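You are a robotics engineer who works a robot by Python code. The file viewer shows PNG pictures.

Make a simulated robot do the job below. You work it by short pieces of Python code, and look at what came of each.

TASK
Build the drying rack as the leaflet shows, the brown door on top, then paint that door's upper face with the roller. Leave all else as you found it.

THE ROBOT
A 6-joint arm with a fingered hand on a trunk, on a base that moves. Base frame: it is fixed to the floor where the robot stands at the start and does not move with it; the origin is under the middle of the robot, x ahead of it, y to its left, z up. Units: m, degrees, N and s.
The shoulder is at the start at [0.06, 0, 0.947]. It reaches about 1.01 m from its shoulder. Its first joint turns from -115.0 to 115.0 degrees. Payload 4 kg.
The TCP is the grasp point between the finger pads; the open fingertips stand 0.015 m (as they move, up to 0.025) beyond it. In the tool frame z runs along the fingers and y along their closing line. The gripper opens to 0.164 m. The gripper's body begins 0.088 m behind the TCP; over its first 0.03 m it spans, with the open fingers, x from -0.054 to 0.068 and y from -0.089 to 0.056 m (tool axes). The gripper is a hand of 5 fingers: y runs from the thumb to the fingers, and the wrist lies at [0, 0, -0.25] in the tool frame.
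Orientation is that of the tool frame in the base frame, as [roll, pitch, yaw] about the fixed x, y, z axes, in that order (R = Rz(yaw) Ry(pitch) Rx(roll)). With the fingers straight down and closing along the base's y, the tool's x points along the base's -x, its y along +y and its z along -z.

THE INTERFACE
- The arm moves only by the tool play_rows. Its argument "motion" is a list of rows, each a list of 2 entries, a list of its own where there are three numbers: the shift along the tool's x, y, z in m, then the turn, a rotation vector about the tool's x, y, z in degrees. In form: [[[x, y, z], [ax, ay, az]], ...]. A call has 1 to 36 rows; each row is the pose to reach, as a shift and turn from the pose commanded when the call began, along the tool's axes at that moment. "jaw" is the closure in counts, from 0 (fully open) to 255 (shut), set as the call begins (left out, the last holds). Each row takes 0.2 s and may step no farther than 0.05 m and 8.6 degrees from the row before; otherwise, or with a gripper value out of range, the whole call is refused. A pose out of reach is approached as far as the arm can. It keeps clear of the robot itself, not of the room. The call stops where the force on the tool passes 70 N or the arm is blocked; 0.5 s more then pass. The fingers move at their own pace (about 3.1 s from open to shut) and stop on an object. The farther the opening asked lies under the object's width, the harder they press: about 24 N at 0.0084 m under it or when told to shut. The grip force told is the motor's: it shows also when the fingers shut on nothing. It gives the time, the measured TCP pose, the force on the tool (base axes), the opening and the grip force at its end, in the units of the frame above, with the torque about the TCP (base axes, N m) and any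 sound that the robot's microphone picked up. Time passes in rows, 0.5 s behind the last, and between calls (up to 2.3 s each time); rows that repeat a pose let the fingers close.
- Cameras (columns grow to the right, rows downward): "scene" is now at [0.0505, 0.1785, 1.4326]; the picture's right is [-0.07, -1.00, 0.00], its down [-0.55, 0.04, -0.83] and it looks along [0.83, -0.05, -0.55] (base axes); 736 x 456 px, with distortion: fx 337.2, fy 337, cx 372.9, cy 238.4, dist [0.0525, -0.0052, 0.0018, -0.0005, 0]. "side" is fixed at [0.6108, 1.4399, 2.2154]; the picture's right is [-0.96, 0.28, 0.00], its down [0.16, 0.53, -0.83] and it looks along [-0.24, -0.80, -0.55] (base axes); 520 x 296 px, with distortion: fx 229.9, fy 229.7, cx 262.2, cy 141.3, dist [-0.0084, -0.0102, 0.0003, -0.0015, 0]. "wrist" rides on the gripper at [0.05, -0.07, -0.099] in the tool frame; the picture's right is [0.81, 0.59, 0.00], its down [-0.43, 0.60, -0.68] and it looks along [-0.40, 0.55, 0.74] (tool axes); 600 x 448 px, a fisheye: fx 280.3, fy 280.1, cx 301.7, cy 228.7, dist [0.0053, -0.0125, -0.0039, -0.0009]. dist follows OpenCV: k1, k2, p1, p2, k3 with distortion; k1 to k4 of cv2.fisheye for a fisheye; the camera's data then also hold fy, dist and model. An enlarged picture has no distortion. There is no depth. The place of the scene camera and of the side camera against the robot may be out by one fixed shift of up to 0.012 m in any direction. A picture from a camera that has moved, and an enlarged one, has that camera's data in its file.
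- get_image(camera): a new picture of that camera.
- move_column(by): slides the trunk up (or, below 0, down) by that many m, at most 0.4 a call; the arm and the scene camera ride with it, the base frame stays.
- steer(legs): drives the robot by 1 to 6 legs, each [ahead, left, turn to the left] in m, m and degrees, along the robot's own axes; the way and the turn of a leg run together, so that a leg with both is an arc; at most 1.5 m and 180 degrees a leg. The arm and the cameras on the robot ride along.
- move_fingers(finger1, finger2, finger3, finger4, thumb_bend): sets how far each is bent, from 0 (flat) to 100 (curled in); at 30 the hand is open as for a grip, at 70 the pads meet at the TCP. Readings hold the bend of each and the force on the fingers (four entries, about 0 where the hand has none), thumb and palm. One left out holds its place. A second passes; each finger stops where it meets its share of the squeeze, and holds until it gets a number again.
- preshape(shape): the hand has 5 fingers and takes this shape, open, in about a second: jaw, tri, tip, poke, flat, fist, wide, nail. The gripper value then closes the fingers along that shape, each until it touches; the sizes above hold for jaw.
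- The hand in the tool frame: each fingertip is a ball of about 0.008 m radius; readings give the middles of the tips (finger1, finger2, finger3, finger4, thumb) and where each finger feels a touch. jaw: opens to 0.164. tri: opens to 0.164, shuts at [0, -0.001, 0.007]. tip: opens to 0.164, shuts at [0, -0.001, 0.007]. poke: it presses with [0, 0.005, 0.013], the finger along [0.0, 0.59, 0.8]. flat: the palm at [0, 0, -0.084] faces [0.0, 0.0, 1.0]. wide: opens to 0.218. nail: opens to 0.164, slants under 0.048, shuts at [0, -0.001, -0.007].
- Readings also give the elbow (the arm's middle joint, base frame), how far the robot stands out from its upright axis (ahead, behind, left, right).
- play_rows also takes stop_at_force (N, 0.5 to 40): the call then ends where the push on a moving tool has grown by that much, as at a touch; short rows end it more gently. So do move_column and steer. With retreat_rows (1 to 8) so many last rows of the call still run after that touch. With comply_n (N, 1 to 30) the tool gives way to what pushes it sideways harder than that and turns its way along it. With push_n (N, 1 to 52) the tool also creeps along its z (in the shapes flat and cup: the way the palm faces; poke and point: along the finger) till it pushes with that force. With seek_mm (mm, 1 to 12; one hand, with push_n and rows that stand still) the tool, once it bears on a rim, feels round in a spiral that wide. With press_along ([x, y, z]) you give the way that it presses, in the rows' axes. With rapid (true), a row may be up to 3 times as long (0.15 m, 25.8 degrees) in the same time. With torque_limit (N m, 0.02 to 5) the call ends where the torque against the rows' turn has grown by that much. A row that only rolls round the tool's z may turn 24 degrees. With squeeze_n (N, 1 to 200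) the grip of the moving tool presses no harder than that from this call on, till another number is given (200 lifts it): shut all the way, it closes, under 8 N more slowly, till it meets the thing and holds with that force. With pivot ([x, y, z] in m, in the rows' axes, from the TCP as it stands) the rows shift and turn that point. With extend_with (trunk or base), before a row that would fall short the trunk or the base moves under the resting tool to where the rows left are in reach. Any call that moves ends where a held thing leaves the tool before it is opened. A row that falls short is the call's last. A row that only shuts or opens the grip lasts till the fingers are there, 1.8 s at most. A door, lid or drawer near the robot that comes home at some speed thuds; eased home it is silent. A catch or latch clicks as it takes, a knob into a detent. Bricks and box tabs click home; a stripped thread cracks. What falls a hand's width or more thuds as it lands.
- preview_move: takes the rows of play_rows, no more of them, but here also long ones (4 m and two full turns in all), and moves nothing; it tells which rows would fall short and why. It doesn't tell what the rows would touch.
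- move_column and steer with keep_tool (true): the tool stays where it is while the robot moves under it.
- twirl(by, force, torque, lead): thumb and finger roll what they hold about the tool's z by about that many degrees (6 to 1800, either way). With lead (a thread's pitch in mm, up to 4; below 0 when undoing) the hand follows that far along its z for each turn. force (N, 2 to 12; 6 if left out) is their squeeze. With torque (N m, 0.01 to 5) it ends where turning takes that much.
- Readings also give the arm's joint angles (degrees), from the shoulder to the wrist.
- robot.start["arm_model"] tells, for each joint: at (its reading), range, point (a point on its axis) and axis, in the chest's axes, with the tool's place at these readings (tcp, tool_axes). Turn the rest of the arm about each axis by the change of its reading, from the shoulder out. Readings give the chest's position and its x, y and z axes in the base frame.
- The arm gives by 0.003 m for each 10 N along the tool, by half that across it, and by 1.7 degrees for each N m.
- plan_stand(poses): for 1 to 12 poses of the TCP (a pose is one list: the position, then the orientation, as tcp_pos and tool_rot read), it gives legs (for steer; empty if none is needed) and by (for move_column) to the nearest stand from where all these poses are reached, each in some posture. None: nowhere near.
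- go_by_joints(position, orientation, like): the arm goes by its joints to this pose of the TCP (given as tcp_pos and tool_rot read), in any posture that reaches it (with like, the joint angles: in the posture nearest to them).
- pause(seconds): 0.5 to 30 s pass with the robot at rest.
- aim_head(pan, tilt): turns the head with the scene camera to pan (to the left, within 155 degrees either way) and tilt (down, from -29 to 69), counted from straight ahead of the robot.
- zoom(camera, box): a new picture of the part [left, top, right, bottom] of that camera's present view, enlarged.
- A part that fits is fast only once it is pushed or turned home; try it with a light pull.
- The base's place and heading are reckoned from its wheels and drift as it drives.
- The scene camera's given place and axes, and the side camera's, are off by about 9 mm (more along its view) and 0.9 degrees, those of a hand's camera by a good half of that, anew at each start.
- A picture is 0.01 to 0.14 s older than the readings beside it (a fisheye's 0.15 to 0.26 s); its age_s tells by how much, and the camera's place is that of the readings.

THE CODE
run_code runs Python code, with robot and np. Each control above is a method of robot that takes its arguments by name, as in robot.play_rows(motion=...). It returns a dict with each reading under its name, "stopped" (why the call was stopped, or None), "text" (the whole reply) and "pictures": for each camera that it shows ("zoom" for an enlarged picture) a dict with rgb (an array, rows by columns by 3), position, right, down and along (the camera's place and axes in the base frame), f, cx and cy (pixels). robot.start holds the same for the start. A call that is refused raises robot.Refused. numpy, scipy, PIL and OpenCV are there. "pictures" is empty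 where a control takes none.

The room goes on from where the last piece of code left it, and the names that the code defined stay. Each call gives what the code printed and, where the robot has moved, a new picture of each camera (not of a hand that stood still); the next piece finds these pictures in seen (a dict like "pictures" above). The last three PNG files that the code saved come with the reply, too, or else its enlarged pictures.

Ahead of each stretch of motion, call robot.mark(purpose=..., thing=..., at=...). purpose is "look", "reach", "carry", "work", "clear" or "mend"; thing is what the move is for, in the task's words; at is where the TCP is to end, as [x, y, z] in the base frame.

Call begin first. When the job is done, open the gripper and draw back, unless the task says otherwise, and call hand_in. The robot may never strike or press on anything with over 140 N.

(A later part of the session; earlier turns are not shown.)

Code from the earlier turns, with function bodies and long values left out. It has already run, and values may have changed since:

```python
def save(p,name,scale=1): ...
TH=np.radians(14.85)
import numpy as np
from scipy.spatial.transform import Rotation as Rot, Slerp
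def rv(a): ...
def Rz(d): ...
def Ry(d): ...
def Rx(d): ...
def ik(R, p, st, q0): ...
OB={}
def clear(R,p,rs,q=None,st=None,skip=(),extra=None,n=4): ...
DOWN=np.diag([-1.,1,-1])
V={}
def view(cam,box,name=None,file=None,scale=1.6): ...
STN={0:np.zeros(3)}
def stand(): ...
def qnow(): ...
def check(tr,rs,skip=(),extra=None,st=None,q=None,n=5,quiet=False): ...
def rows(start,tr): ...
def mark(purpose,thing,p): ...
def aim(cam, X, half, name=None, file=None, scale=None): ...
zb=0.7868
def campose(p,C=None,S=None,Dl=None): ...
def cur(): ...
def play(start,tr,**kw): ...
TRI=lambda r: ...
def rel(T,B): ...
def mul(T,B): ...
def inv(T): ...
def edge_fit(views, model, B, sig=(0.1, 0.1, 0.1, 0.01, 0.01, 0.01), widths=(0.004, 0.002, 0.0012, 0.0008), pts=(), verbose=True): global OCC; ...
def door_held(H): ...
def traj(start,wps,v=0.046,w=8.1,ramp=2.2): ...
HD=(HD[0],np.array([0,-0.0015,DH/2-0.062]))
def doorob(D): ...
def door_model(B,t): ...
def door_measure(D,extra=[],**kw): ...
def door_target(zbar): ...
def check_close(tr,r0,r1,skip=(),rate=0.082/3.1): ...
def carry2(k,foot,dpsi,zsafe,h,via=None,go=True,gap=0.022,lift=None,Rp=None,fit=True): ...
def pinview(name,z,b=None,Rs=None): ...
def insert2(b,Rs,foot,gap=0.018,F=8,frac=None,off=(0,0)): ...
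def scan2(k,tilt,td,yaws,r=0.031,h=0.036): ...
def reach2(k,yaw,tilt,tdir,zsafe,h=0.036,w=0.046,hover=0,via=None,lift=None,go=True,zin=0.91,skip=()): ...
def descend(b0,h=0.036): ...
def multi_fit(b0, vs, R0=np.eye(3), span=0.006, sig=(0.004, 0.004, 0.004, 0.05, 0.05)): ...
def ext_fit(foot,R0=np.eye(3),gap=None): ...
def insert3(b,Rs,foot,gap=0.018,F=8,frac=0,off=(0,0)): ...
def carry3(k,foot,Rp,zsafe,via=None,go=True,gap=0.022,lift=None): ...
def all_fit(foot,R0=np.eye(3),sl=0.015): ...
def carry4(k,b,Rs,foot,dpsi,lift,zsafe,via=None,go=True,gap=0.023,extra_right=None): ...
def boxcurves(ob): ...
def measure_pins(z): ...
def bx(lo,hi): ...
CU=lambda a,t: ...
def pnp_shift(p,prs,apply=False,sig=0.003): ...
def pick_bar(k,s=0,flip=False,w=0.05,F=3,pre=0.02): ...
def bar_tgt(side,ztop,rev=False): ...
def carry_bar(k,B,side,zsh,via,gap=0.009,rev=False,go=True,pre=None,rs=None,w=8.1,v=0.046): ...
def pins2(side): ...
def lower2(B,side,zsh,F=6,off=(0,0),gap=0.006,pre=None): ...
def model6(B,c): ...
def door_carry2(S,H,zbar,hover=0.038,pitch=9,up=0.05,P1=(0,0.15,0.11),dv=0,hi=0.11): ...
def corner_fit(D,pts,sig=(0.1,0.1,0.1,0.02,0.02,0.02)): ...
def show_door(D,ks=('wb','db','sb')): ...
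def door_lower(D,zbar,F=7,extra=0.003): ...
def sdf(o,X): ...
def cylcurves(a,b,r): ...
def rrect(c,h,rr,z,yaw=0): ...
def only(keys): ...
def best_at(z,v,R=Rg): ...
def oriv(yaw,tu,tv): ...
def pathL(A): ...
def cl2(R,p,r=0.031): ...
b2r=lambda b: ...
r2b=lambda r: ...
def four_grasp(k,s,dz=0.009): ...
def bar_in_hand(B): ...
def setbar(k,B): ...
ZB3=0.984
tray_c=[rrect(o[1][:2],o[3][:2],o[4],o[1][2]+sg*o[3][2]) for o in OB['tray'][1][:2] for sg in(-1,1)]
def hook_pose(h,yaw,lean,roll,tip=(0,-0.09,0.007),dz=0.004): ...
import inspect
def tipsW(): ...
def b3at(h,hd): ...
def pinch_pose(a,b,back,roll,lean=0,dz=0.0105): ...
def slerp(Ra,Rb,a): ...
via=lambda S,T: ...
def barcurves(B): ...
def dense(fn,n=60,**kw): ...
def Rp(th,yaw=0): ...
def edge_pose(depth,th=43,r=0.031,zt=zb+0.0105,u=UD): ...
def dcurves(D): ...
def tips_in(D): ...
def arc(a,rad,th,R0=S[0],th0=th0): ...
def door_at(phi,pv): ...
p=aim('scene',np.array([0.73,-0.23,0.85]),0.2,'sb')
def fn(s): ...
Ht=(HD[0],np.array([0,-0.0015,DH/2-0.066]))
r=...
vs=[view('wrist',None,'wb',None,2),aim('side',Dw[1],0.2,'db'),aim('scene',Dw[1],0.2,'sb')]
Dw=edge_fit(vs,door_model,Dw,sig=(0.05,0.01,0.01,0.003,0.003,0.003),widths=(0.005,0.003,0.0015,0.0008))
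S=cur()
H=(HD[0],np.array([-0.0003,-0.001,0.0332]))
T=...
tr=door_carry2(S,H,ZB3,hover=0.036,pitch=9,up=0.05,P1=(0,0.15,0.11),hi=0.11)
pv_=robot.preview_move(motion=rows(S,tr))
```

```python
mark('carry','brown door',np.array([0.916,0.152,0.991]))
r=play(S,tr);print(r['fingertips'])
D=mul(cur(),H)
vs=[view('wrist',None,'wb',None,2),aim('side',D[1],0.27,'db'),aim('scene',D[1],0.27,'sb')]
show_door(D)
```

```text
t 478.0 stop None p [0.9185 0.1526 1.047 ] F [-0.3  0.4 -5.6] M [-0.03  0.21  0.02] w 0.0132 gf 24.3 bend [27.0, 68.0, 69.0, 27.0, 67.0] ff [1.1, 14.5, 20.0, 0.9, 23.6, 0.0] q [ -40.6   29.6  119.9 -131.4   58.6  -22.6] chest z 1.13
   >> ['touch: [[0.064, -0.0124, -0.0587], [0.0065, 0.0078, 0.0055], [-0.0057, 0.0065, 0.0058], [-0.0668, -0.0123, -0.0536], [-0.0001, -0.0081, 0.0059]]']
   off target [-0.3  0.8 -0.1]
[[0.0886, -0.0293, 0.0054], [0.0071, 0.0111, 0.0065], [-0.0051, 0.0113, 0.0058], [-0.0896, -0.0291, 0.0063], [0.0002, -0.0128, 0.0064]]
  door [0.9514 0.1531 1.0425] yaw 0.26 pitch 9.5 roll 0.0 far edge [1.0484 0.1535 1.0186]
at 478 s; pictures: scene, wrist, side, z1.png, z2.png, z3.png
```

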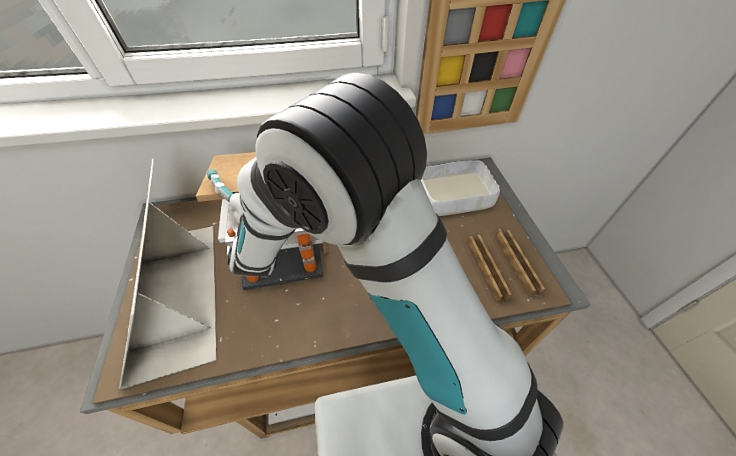

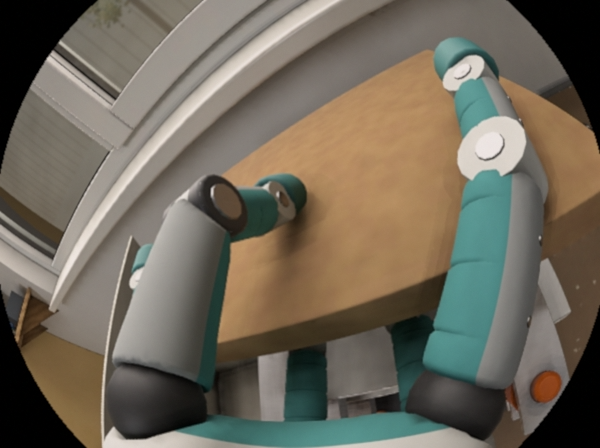

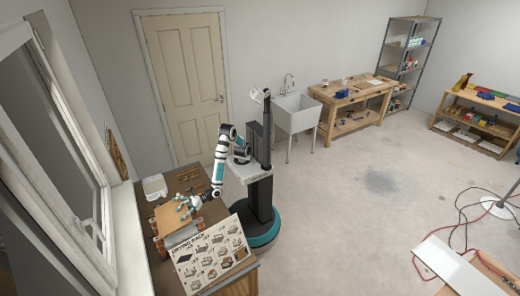

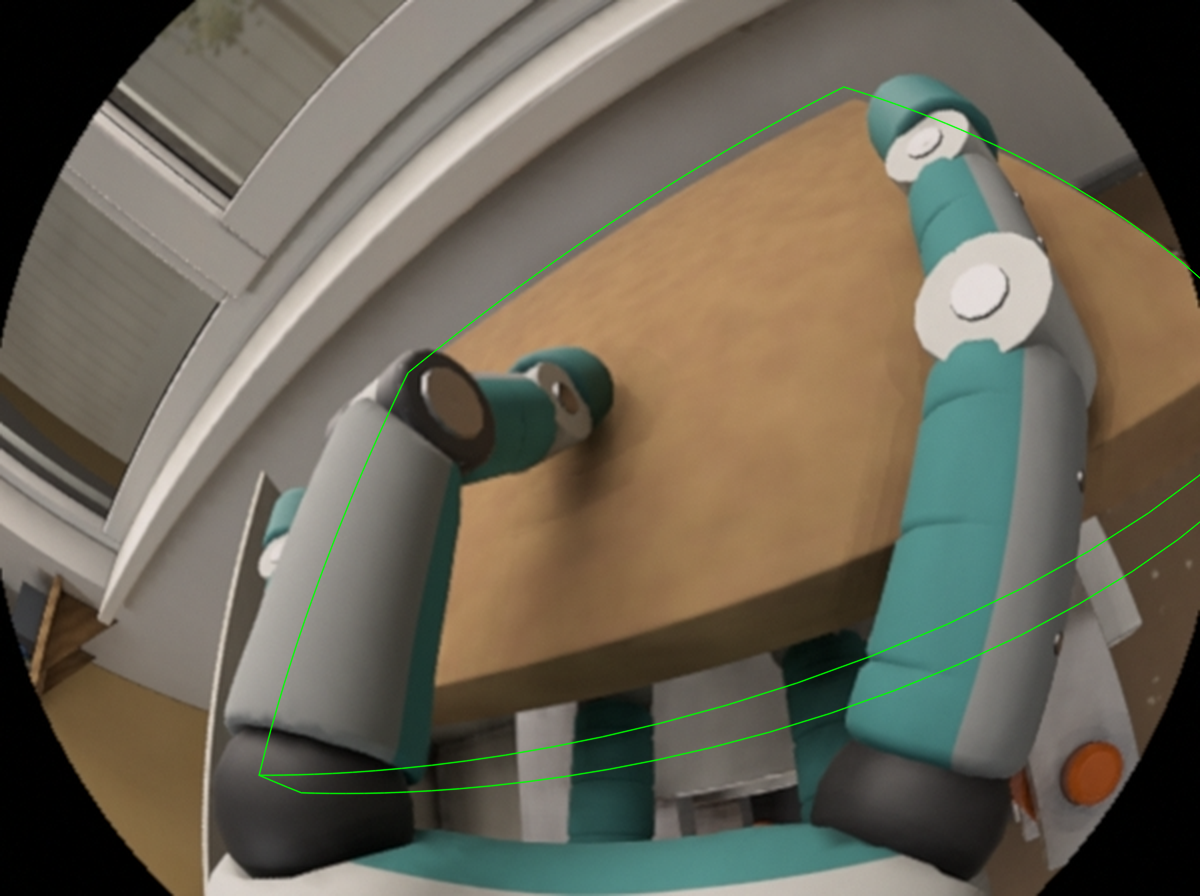

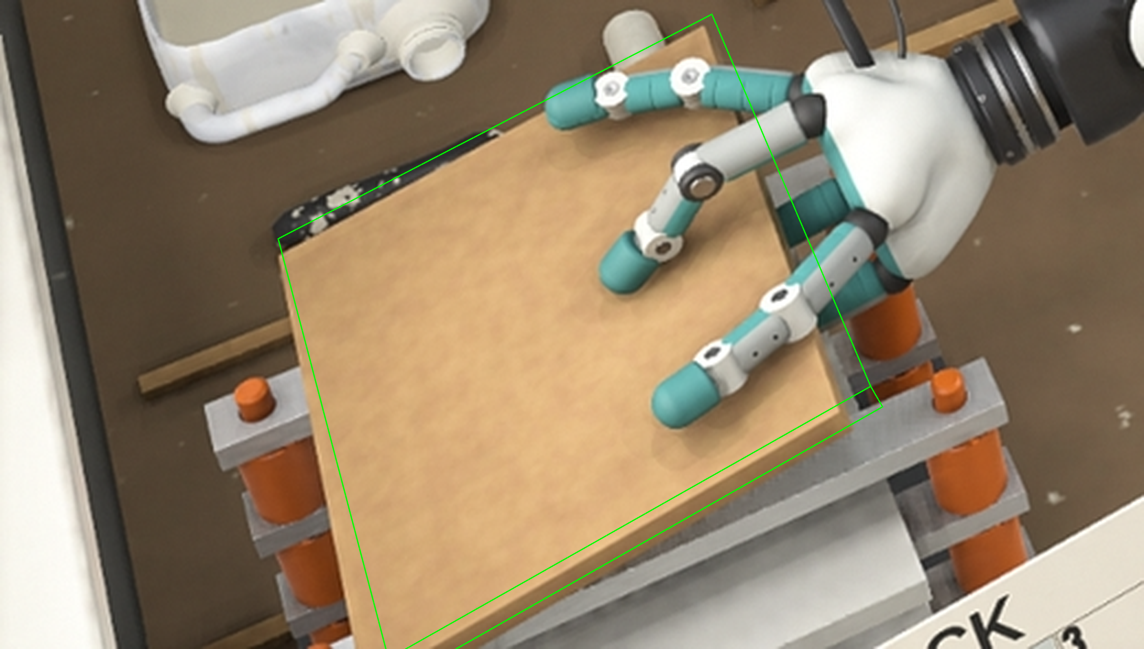

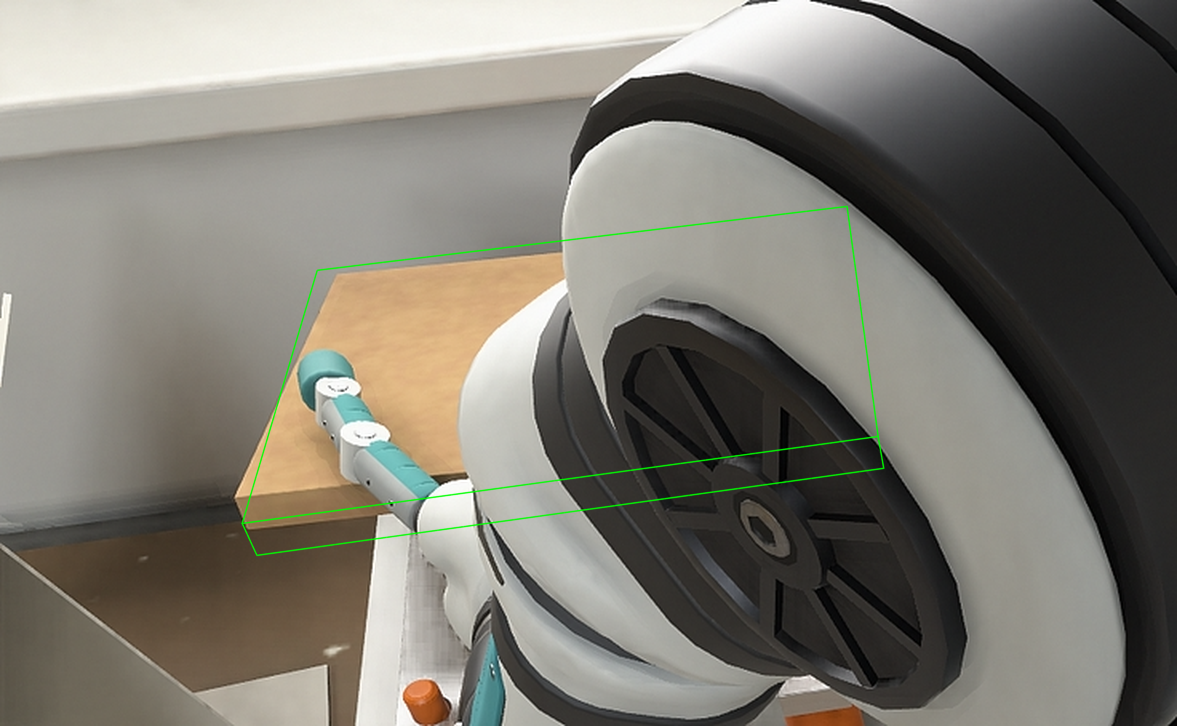

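```python
D=corner_fit(D,[('db',(1,1,1),(281,254)),('db',(1,-1,1),(704,26)),('db',(-1,-1,1),(840,408)),('db',(-1,-1,-1),(851,428)),('sb',(-1,1,1),(338,274)),('sb',(-1,-1,1),(235,497)),('sb',(-1,-1,-1),(248,528)),('wb',(1,1,1),(856,98))])
D=edge_fit([V[k] for k in('wb','db','sb')],door_model,D,widths=(0.002,0.0012,0.0008))
show_door(D);print(tips_in(D))
```

```text
res [-4. -3. -1. -3. -2.  1.  1.  0. -2. -2. -1.  0. -0.  3.  2.  5.]
  edges [1, 107, 40] med 0.28 moved [-0.7  0.3 -1. ] [-0.33 -0.1   0.1 ]
  door [0.9596 0.1542 1.0362] yaw -2.02 pitch 13.2 roll 0.2 far edge [1.0548 0.1508 1.0061]
[[ 91.2 -35.5  31.3]
 [  9.9 -34.9  -9.5]
 [ -2.3 -36.1  -9.8]
 [-86.8 -41.4  30.1]
 [  2.9 -36.8  14.3]]
at 478 s; pictures: z1.png, z2.png, z3.png
```

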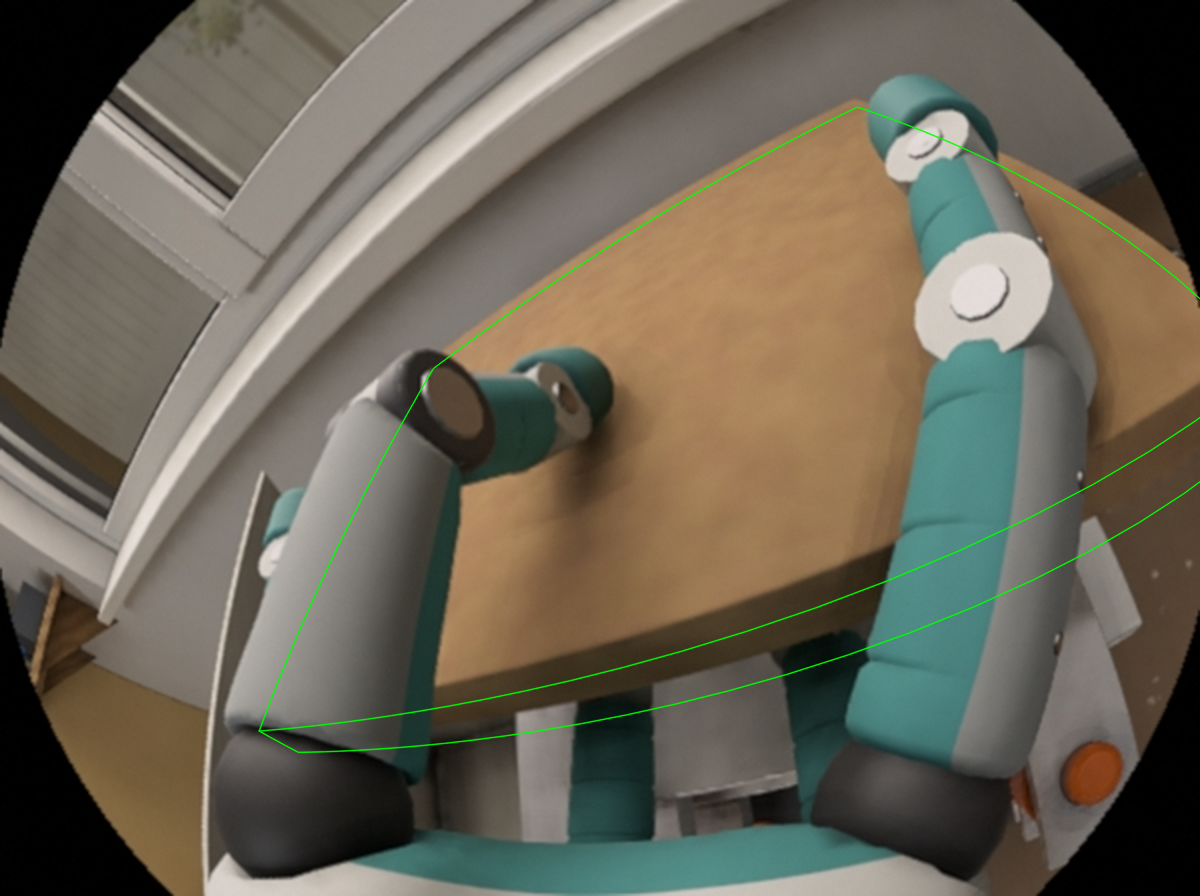

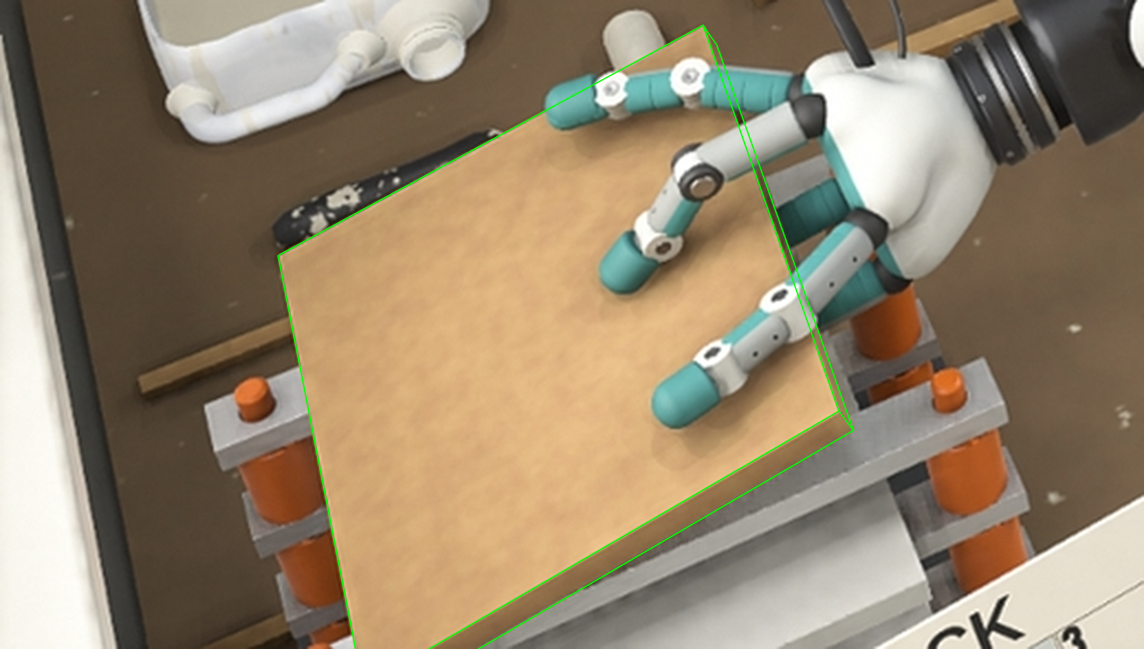

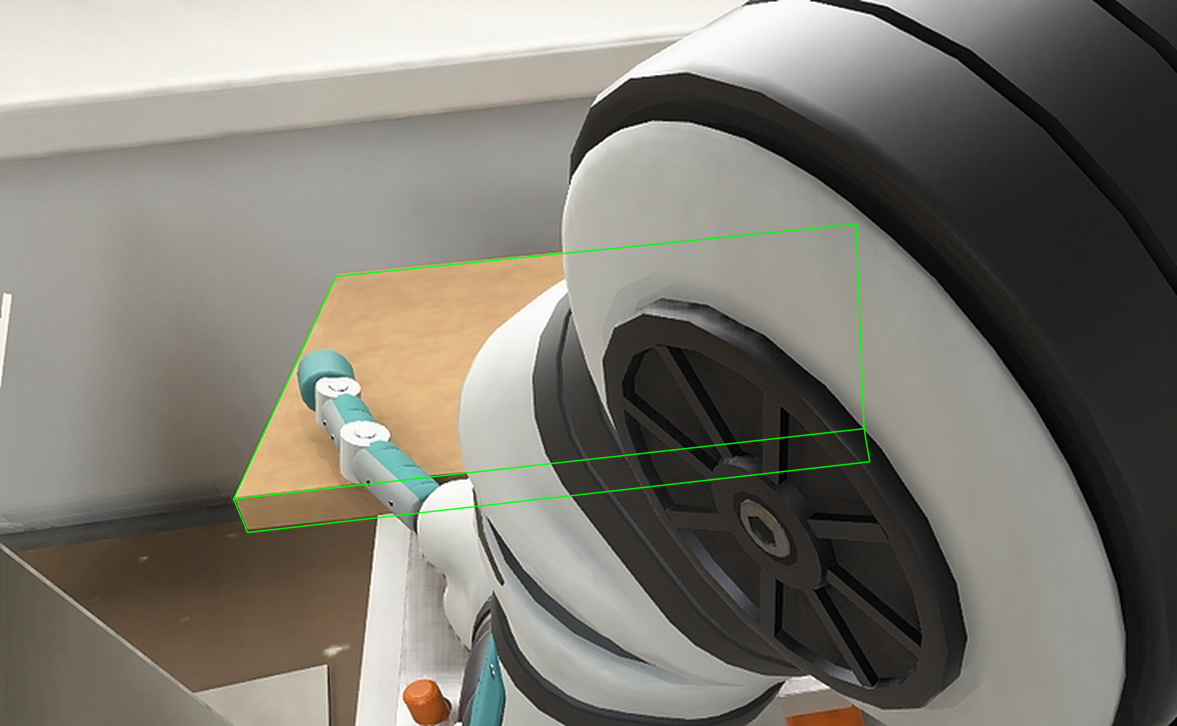

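```python
r=door_lower(D,ZB3);print(r['fingertips'])
Dt=door_target(ZB3)
D=door_measure(Dt,widths=(0.005,0.003,0.0015,0.0008));show_door(D)
```

```text
phase1 [ -5.8  -3.6 -22.1] phase2 [ -5.7   0.  -30.9]
14 rows; ik err 0.0 qmin [ -40.   30.  120. -138.   58.  -21.] qmax [ -40.   36.  122. -133.   63.  -15.] dq 2.0 
   [(0.0035, 'br3', 'body', 13), (0.0098, 'door2', 'f2', 13), (0.0098, 'nr3', 'body', 13), (0.0165, 'bl3', 'body', 13), (0.0239, 'nl3', 'body', 13)]
t 481.6 stop stopped in row 14: the force on the tool changed by as much as was asked; the commanded pose now lies on the row's line, as far along as the tool got p [0.9073 0.1488 0.9951] F [ 0.9 -0.9 -1.3] M [-0.02 -0.16  0.01] w 0.0139 gf 24.5 bend [27.0, 67.0, 68.0, 27.0, 66.0] ff [0.0, 12.8, 18.3, 0.1, 28.3, 0.0] q [ -40.2   35.9  121.4 -137.5   63.7  -15.2] chest z 1.1299
   >> ['touch: [-, [0.0084, 0.0074, 0.005], [-0.0053, 0.0068, 0.0061], -, [0.0001, -0.0079, 0.0057]]', "stopped in row 14: the force on the tool changed by as much as was asked; the commanded pose now lies on the row's line, as far along as the tool got"]
   off target [ 0.2 -0.3  4.1]
[[0.0886, -0.0293, 0.0054], [0.0073, 0.0121, 0.0065], [-0.0063, 0.0112, 0.0064], [-0.0896, -0.0291, 0.0063], [0.0004, -0.0127, 0.0048]]
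  edges [45, 99, 11] med 0.44 moved [-0.3  0.4  1.6] [ 1.41 -0.18  0.35]
  door [0.9497 0.1526 0.9931] x [ 0.0098 -0.9999  0.0032] normal [-0.0246  0.003   0.9997] in hand [-1.9 -4.7 42.4] [10.5  2.  -0. ]
  door [0.9497 0.1526 0.9931] yaw 0.57 pitch -1.4 roll 0.2 far edge [1.0495 0.1536 0.9881]
at 482 s; pictures: scene, wrist, side, z1.png, z2.png, z3.png
```

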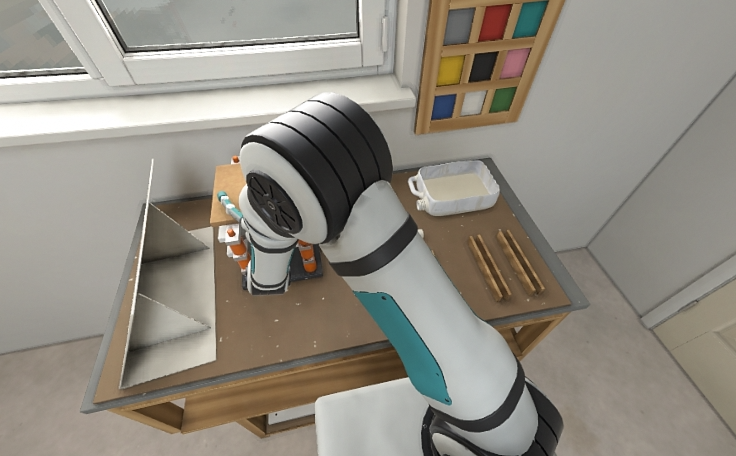

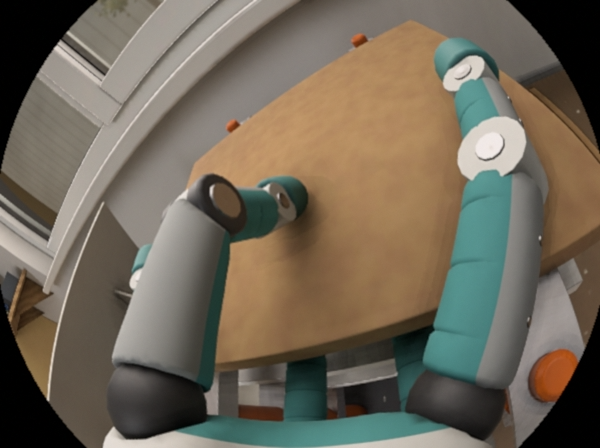

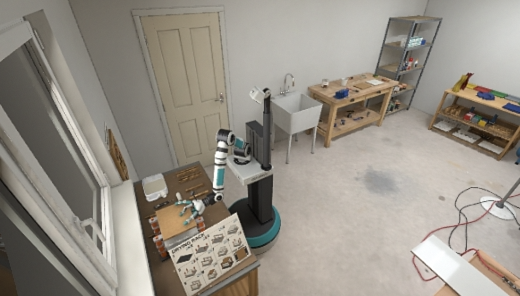

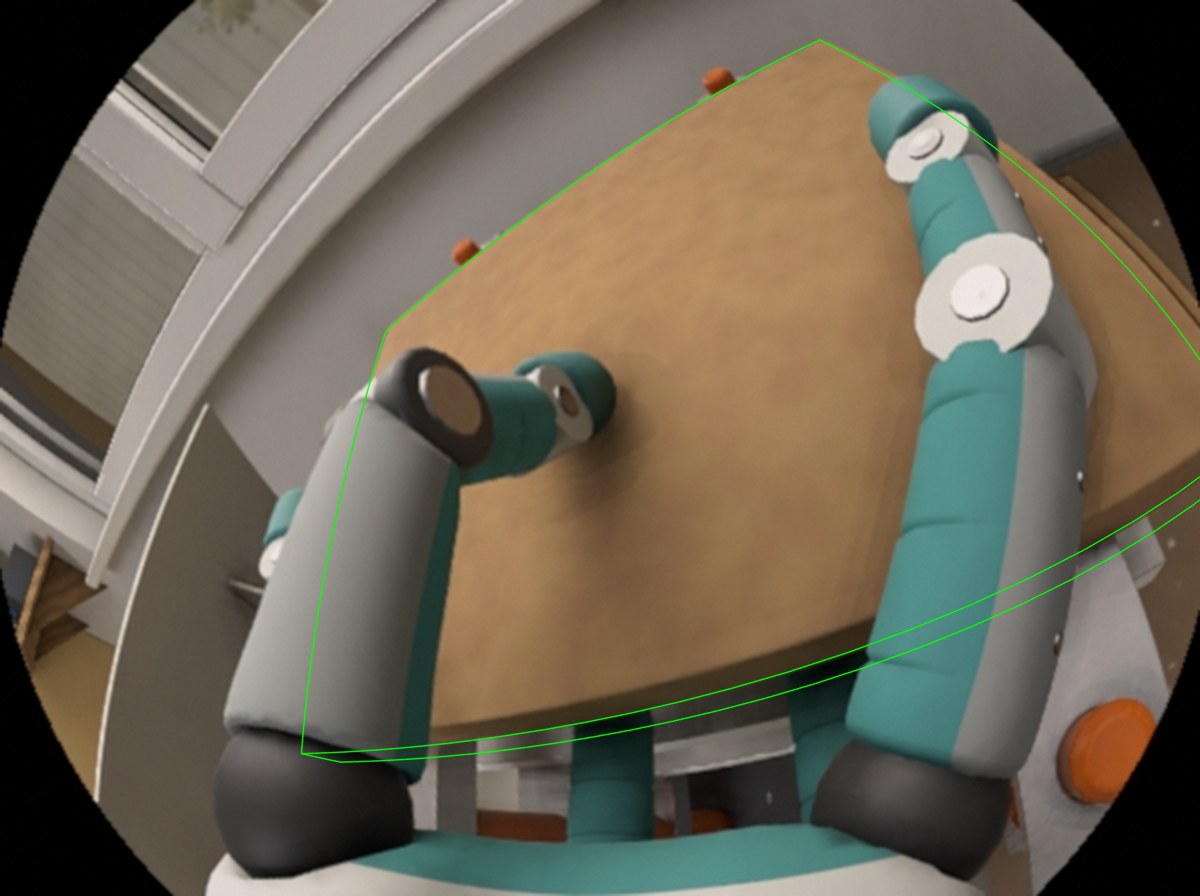

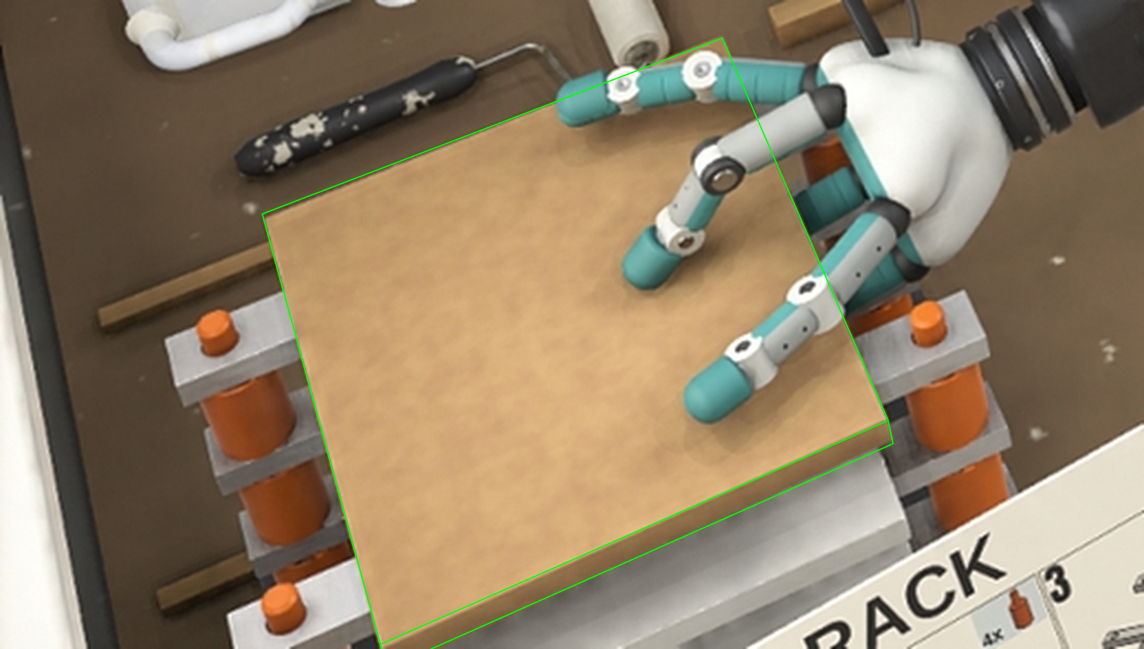

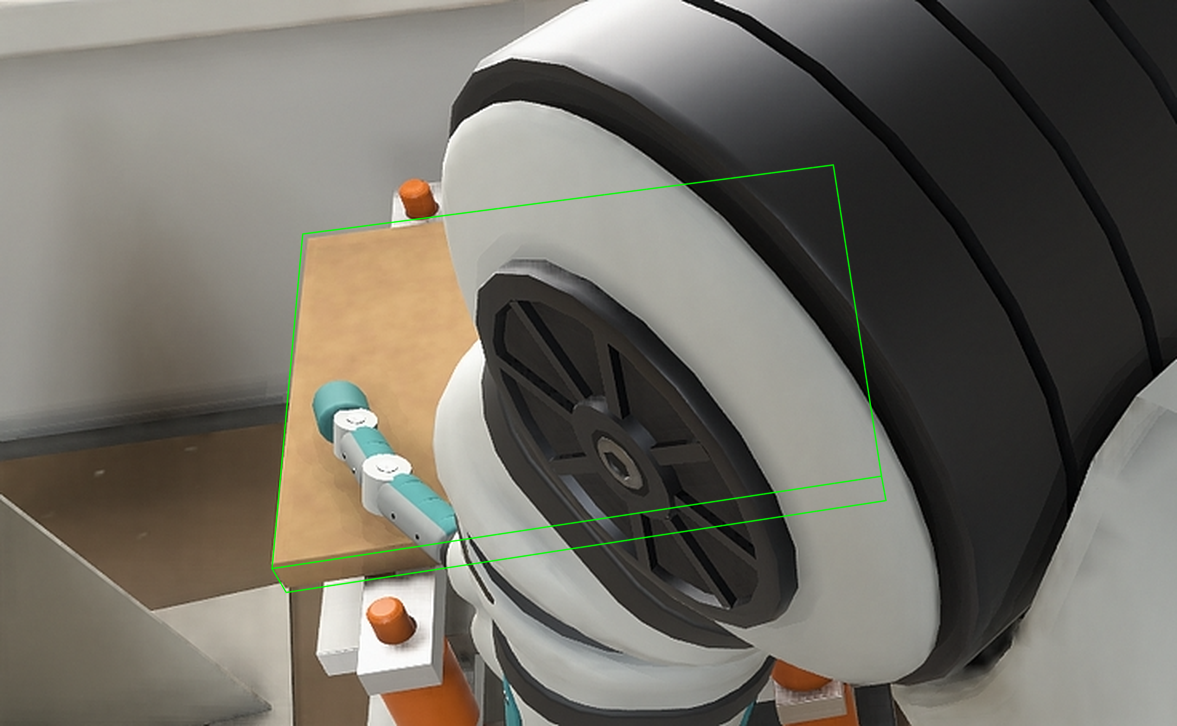

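```python
Dt=door_target(ZB3);OB['door3']=doorob(Dt)
st=stand()
ZH=0.797;VH=-0.2142;RAX=np.array([0.8743,-0.2135,0.8007])
def roller_grasp(u0,tilt=0,lean=0,dv=0.0):
    R=Ry(tilt)@Rx(lean)@DOWN;return R,np.array([u0,VH+dv,zb+0.0105])-R@[0,-0.0022,0.007]
for u0 in (0.99,1.0,1.008):
  for tilt in (0,2,3):
    G=roller_grasp(u0,tilt);q,e=ik(G[0],G[1],st,np.array([5,60,60,0,60,-95.]))
    print(u0,tilt,G[0][:,2].round(2),q.round(),clear(G[0],G[1],TRI(0.0265),q,st,skip=('bench',),n=4))
G=roller_grasp(1.0,2)
RB=(np.eye(3),RAX)   # roller frame: x along handle, y along sleeve axis
HR=rel(G,RB)
def rpose(c,th,yaw=0,roll=0): return mul((Rz(yaw)@Rx(roll)@Ry(-th),np.array(c,float)),inv(HR))
for th in (50,56,62):
    for c in [(0.85,0.068,1.013),(1.05,0.068,1.013),(0.85,0.237,1.013),(1.05,0.237,1.013)]:
        T=rpose(c,th);q,e=ik(T[0],T[1],st,np.array([-25,30,90,-70,30,-30.]));print(th,c,q.round(),round(e,2),clear(T[0],T[1],[0.093,0.018,0.018,0.093,0.018],q,st,n=2))
for th in (35,42,50):
    for c in [(0.965,-0.415,0.805),(1.06,-0.415,0.805)]:
        T=rpose(c,th);q,e=ik(T[0],T[1],st,np.array([25,50,60,40,30,-120.]));print(th,c,q.round(),round(e,2),clear(T[0],T[1],[0.093,0.018,0.018,0.093,0.018],q,st,n=3))
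```

```text
0.99 0 [ 0.  0. -1.] [  6.  59.  69.  -0.  51. -96.] [(-0.0082, 'roller', 't1'), (-0.0011, 'tray', 'f5'), (0.0167, 'stick2', 'f2'), (0.0632, 'bat2', 't1')]
0.99 2 [-0.03  0.   -1.  ] [  6.  61.  67.  -0.  55. -96.] [(-0.0043, 'roller', 't1'), (-0.0006, 'tray', 'f5'), (0.0162, 'stick2', 'f3'), (0.0644, 'bat2', 't1')]
0.99 3 [-0.05  0.   -1.  ] [  6.  62.  65.  -0.  56. -96.] [(-0.0023, 'roller', 't1'), (-0.0003, 'tray', 'f5'), (0.016, 'stick2', 'f3'), (0.0651, 'bat2', 't1')]
1.0 0 [ 0.  0. -1.] [  6.  61.  66.  -0.  53. -96.] [(-0.0032, 'roller', 't1'), (0.0057, 'tray', 'f5'), (0.0167, 'stick2', 'f2'), (0.0732, 'bat2', 't1')]
1.0 2 [-0.03  0.   -1.  ] [  6.  63.  63.  -0.  56. -96.] [(0.0002, 'roller', 't1'), (0.0066, 'tray', 'f5'), (0.0162, 'stick2', 'f3'), (0.0743, 'bat2', 't1')]
1.0 3 [-0.05  0.   -1.  ] [  6.  63.  62.  -0.  58. -96.] [(0.0019, 'roller', 't1'), (0.0071, 'tray', 'f5'), (0.016, 'stick2', 'f3'), (0.0749, 'bat2', 't1')]
1.008 0 [ 0.  0. -1.] [  6.  62.  64.  -0.  54. -96.] [(0.0031, 'roller', 't1'), (0.0045, 'tray', 'f5'), (0.0167, 'stick2', 'f2'), (0.0698, 'wall', 't4')]
1.008 2 [-0.03  0.   -1.  ] [  6.  64.  60.  -0.  58. -96.] [(0.0037, 'tray', 'f5'), (0.0044, 'roller', 't3'), (0.0162, 'stick2', 'f3'), (0.0693, 'wall', 't4')]
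1.008 3 [-0.05  0.   -1.  ] [  6.  65.  59.  -0.  59. -96.] [(0.0033, 'tray', 'f5'), (0.0045, 'roller', 't3'), (0.016, 'stick2', 'f3'), (0.0691, 'wall', 't4')]
50 (0.85, 0.068, 1.013) [-27.  11. 113. -60.  23. -13.] 0.0 [(0.0348, 'door3', 't1'), (0.0537, 'br3', 't1')]
50 (1.05, 0.068, 1.013) [-19.  39.  71. -32.  27. -48.] 0.0 [(-0.0021, 'wall', 't4'), (0.0129, 'sill', 't2')]
50 (0.85, 0.237, 1.013) [-42.  25.  93. -56.  37.  -8.] 0.0 [(0.0348, 'door3', 't1'), (0.0501, 'bl3', 't1')]
50 (1.05, 0.237, 1.013) [-32.  56.  43. -34.  44. -41.] 0.0 [(-0.0021, 'wall', 't4'), (0.0129, 'sill', 't2')]
56 (0.85, 0.068, 1.013) [-28.   8. 118. -82.  23.   9.] 0.0 [(0.037, 'door3', 't1'), (0.0558, 'br3', 't1')]
56 (1.05, 0.068, 1.013) [-20.  35.  79. -50.  21. -30.] 0.0 [(0.0154, 'wall', 't4'), (0.0243, 'sill', 't2')]
56 (0.85, 0.237, 1.013) [-44.  23.  98. -70.  37.   5.] 0.0 [(0.037, 'door3', 't1'), (0.0524, 'bl3', 't1')]
56 (1.05, 0.237, 1.013) [-33.  50.  55. -48.  37. -28.] 0.0 [(0.0154, 'wall', 't4'), (0.0243, 'sill', 't2')]
62 (0.85, 0.068, 1.013) [ -30.    6.  123. -101.   26.   29.] 0.0 [(0.039, 'door3', 't1'), (0.0577, 'br3', 't1')]
62 (1.05, 0.068, 1.013) [-20.  32.  86. -79.  18.  -1.] 0.0 [(0.0343, 'wall', 't4'), (0.0358, 'sill', 't2')]
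62 (0.85, 0.237, 1.013) [-46.  21. 103. -83.  39.  18.] 0.0 [(0.039, 'door3', 't1'), (0.0544, 'bl3', 't1')]
62 (1.05, 0.237, 1.013) [-34.  46.  64. -64.  33. -11.] 0.0 [(0.0343, 'wall', 't4'), (0.0358, 'sill', 't2')]
35 (0.965, -0.415, 0.805) [  25.   55.   72.   31.   26. -139.] 0.0 [(-0.0256, 'tray', 't1'), (0.0112, 'sample', 't4'), (0.0318, 'bench', 't1')]
35 (1.06, -0.415, 0.805) [  22.   75.   34.   18.   41. -122.] 0.0 [(-0.0488, 'wall', 't4'), (-0.0462, 'sample', 'f4'), (-0.0256, 'tray', 't1')]
42 (0.965, -0.415, 0.805) [  26.   51.   80.   56.   20. -165.] 0.0 [(-0.0261, 'tray', 't1'), (0.0269, 'sample', 't4'), (0.0353, 'bench', 't1')]
42 (1.06, -0.415, 0.805) [  23.   66.   52.   32.   28. -136.] 0.0 [(-0.0478, 'sample', 'f4'), (-0.0331, 'wall', 't4'), (-0.0261, 'tray', 't1')]
50 (0.965, -0.415, 0.805) [  27.   48.   84.   64.   19. -172.] 19.01 [(-0.0262, 'tray', 't1'), (0.0388, 'bench', 't1'), (0.0479, 'sample', 't4')]
50 (1.06, -0.415, 0.805) [  24.   60.   65.   62.   20. -167.] 0.0 [(-0.0471, 'sample', 't4'), (-0.0262, 'tray', 't1'), (-0.0121, 'wall', 't4')]
at 482 s; pictures: none, as the robot has not moved
```

```python
p=aim('scene',np.array([1.02,-0.405,0.82]),0.14,'st');save(p,'z1.png',p['scale'])
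p=aim('side',np.array([1.02,-0.405,0.82]),0.14,'dt');save(p,'z2.png',p['scale'])
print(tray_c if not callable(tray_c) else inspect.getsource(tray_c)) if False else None
print(campose(V['st']),campose(V['dt']))
```

```text
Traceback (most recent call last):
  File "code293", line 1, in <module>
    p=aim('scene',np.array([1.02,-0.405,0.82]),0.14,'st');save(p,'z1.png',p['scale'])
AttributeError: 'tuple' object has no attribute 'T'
at 482 s; pictures: none, as the robot has not moved
```

```python
fs={k:f for k,f in globals().items() if callable(f) and hasattr(f,'__code__')}
def names(c): 
    s=set(c.co_names)
    for k in c.co_consts:
        if hasattr(k,'co_names'): s|=names(k)
    return s
for n in ['RB','HR','ZH','VH','RAX','G','DB','PV','PH','UD','VE','Rp','Ht','arc','Dw','Dt','st','hs','rs','r0','a0','d0','g0','th0','ph0','pv','pc','hd','hh','hn','hf','bt','obb','rsF','Th','Gh','Gp','Q','x','a','b','t','h','d','pts','hole','via','fn','tips','cv','vs','up','hi','P1']:
    u=[k for k,f in fs.items() if n in names(f.__code__)]
    if u: print(n,u)
import dis
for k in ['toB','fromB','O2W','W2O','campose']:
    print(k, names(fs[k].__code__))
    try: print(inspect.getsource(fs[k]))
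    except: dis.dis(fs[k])
print(STN)
```

```text
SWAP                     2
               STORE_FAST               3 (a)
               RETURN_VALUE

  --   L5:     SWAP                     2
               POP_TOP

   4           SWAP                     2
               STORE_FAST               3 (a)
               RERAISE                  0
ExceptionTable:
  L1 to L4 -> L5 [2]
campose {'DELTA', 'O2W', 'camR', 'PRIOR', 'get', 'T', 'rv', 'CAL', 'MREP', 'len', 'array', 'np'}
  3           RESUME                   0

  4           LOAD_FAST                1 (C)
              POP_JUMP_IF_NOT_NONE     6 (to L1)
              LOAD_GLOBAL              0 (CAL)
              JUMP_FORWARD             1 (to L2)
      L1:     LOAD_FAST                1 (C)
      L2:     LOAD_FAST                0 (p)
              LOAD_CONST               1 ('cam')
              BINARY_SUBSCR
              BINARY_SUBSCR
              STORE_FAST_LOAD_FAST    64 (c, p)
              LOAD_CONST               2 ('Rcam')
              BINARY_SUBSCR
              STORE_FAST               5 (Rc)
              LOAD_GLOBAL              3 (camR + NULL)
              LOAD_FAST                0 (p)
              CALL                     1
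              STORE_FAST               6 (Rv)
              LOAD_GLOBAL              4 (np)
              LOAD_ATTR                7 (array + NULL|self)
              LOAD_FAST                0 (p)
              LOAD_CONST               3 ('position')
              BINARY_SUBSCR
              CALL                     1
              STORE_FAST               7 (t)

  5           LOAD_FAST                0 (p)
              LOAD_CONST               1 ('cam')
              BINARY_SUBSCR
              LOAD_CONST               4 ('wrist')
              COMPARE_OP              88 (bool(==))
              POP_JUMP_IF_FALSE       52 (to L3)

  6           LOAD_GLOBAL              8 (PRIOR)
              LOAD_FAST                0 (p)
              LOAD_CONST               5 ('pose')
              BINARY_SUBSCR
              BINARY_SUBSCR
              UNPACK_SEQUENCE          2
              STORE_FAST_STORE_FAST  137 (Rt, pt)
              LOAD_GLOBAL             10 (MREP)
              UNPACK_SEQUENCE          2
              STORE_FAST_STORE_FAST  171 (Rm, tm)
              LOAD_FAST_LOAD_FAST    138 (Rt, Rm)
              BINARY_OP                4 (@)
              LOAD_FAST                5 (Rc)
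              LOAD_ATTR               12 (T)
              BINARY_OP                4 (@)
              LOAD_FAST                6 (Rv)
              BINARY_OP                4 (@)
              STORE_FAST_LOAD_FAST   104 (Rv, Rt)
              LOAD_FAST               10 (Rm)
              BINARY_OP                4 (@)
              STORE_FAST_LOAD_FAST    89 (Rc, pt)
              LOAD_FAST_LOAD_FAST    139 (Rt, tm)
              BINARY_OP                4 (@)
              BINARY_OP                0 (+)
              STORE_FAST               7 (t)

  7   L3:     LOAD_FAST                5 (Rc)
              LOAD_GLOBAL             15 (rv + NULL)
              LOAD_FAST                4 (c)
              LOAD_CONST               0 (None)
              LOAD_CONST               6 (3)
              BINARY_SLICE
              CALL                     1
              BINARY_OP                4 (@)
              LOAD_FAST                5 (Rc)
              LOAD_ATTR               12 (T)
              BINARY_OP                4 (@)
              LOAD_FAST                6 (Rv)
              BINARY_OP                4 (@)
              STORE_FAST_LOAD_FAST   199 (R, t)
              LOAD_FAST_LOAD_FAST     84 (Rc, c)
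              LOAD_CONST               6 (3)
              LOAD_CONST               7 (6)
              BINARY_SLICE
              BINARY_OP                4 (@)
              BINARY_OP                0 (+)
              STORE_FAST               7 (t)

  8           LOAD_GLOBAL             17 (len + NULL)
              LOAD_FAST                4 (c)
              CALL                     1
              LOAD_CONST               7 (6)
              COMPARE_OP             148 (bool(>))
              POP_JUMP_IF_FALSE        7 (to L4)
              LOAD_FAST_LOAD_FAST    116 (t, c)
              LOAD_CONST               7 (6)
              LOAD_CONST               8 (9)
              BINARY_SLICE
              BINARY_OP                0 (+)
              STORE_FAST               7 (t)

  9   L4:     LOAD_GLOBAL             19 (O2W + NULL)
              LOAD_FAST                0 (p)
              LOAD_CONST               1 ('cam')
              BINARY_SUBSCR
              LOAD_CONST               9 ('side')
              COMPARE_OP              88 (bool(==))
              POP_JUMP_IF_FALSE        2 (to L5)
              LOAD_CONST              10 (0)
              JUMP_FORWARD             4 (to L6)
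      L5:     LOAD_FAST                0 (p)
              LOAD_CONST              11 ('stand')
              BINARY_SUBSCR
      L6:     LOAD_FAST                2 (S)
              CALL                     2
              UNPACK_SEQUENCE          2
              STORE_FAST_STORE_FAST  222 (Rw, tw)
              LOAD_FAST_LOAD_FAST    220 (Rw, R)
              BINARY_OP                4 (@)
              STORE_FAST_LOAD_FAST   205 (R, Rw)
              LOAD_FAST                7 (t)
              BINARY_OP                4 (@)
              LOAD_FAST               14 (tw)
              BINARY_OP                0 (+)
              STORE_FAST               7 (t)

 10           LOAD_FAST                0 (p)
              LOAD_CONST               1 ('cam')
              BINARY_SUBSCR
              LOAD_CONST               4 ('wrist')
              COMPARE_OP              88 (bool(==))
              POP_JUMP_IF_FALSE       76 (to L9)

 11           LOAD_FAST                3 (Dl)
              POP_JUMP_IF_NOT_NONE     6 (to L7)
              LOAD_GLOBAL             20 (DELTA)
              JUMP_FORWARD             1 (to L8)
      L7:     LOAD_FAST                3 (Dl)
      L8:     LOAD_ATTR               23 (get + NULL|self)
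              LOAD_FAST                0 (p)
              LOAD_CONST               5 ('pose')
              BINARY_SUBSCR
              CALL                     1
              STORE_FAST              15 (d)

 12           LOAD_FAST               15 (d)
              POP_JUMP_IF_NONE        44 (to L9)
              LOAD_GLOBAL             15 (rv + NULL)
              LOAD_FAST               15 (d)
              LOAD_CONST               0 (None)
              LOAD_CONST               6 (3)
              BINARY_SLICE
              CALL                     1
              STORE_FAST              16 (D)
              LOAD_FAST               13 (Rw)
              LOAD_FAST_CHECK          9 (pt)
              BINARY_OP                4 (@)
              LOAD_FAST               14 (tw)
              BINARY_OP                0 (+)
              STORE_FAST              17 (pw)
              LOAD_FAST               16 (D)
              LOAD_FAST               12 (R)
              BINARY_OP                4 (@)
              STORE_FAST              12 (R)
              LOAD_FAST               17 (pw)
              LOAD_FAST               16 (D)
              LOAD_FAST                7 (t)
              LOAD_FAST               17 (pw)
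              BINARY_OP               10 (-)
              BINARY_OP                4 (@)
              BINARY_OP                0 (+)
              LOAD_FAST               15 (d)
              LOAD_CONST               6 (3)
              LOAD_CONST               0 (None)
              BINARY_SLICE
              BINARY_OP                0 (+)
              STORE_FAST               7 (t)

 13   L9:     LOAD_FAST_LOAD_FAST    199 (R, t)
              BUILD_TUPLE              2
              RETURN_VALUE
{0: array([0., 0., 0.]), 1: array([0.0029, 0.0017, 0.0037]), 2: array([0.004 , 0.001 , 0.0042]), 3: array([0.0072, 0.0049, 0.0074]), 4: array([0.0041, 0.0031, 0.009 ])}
at 482 s; pictures: none, as the robot has not moved
```

```python
for n in ['RB','HR','ZH','VH','RAX','G','DB','PV','PH','UD','VE','Rp','Ht','arc','Dw','Dt','st','hs','rs','r0','a0','d0','g0','th0','ph0','pv','pc','hd','hh','hn','hf','bt','obb','rsF','Th','Gh','Gp','Q','x','a','b','t','h','d','pts','hole','via','fn','tips','cv','vs','up','hi','P1']:
    u=[k for k,f in fs.items() if any(i.opname=='LOAD_GLOBAL' and i.argval==n for i in dis.get_instructions(f))]
    if u: print(n,u)
for k in ['toB','fromB','O2W','W2O']:
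    print(k,[ (i.argval if i.opname!='BINARY_OP' else i.argrepr) for i in dis.get_instructions(fs[k]) if i.opname.startswith(('LOAD','BINARY','STORE'))])
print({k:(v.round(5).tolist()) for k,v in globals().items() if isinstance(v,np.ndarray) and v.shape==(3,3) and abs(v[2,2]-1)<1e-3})
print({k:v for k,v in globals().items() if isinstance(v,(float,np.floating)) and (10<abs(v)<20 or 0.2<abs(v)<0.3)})
```

```text
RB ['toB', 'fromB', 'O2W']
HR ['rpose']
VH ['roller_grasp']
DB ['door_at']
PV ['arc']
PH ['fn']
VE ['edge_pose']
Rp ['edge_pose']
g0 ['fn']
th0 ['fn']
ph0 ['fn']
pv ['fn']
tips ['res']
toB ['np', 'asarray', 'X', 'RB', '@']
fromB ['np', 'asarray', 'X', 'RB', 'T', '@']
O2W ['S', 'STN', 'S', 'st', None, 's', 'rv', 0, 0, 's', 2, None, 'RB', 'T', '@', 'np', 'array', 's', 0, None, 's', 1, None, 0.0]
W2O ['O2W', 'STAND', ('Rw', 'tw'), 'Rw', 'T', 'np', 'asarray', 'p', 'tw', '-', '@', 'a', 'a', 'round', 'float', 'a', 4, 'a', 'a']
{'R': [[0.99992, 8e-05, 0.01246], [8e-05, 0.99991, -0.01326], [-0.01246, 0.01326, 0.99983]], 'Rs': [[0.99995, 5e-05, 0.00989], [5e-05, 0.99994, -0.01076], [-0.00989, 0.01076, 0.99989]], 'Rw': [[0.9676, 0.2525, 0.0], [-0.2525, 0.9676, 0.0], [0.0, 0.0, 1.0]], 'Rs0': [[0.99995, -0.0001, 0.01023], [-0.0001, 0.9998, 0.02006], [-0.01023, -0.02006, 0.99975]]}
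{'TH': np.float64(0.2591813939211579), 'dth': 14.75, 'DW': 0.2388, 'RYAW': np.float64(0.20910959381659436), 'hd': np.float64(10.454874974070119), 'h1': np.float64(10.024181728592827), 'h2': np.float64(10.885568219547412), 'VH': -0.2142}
at 482 s; pictures: none, as the robot has not moved
```

```python
RB=rv(np.array([0,0,TH]))
print(cur()[1],'expected [0.9073 0.1488 0.9951]',stand())
ROL0=(np.eye(3),RAX)
p=aim('scene',np.array([1.02,-0.405,0.82]),0.14,'st');save(p,'z1.png',p['scale'])
p=aim('side',np.array([1.02,-0.405,0.82]),0.14,'dt');save(p,'z2.png',p['scale'])
print(campose(V['st'])[1],campose(V['dt'])[1])
```

```text
[0.9073 0.1488 0.9951] expected [0.9073 0.1488 0.9951] (np.float64(0.2718770829715806), np.float64(-0.13928169637294147), np.float64(0.08935810943136877), np.float64(1.1299000000000001))
[0.2869 0.0166 1.5796] [0.9562 1.2375 2.2111]
at 482 s; pictures: z1.png, z2.png
```

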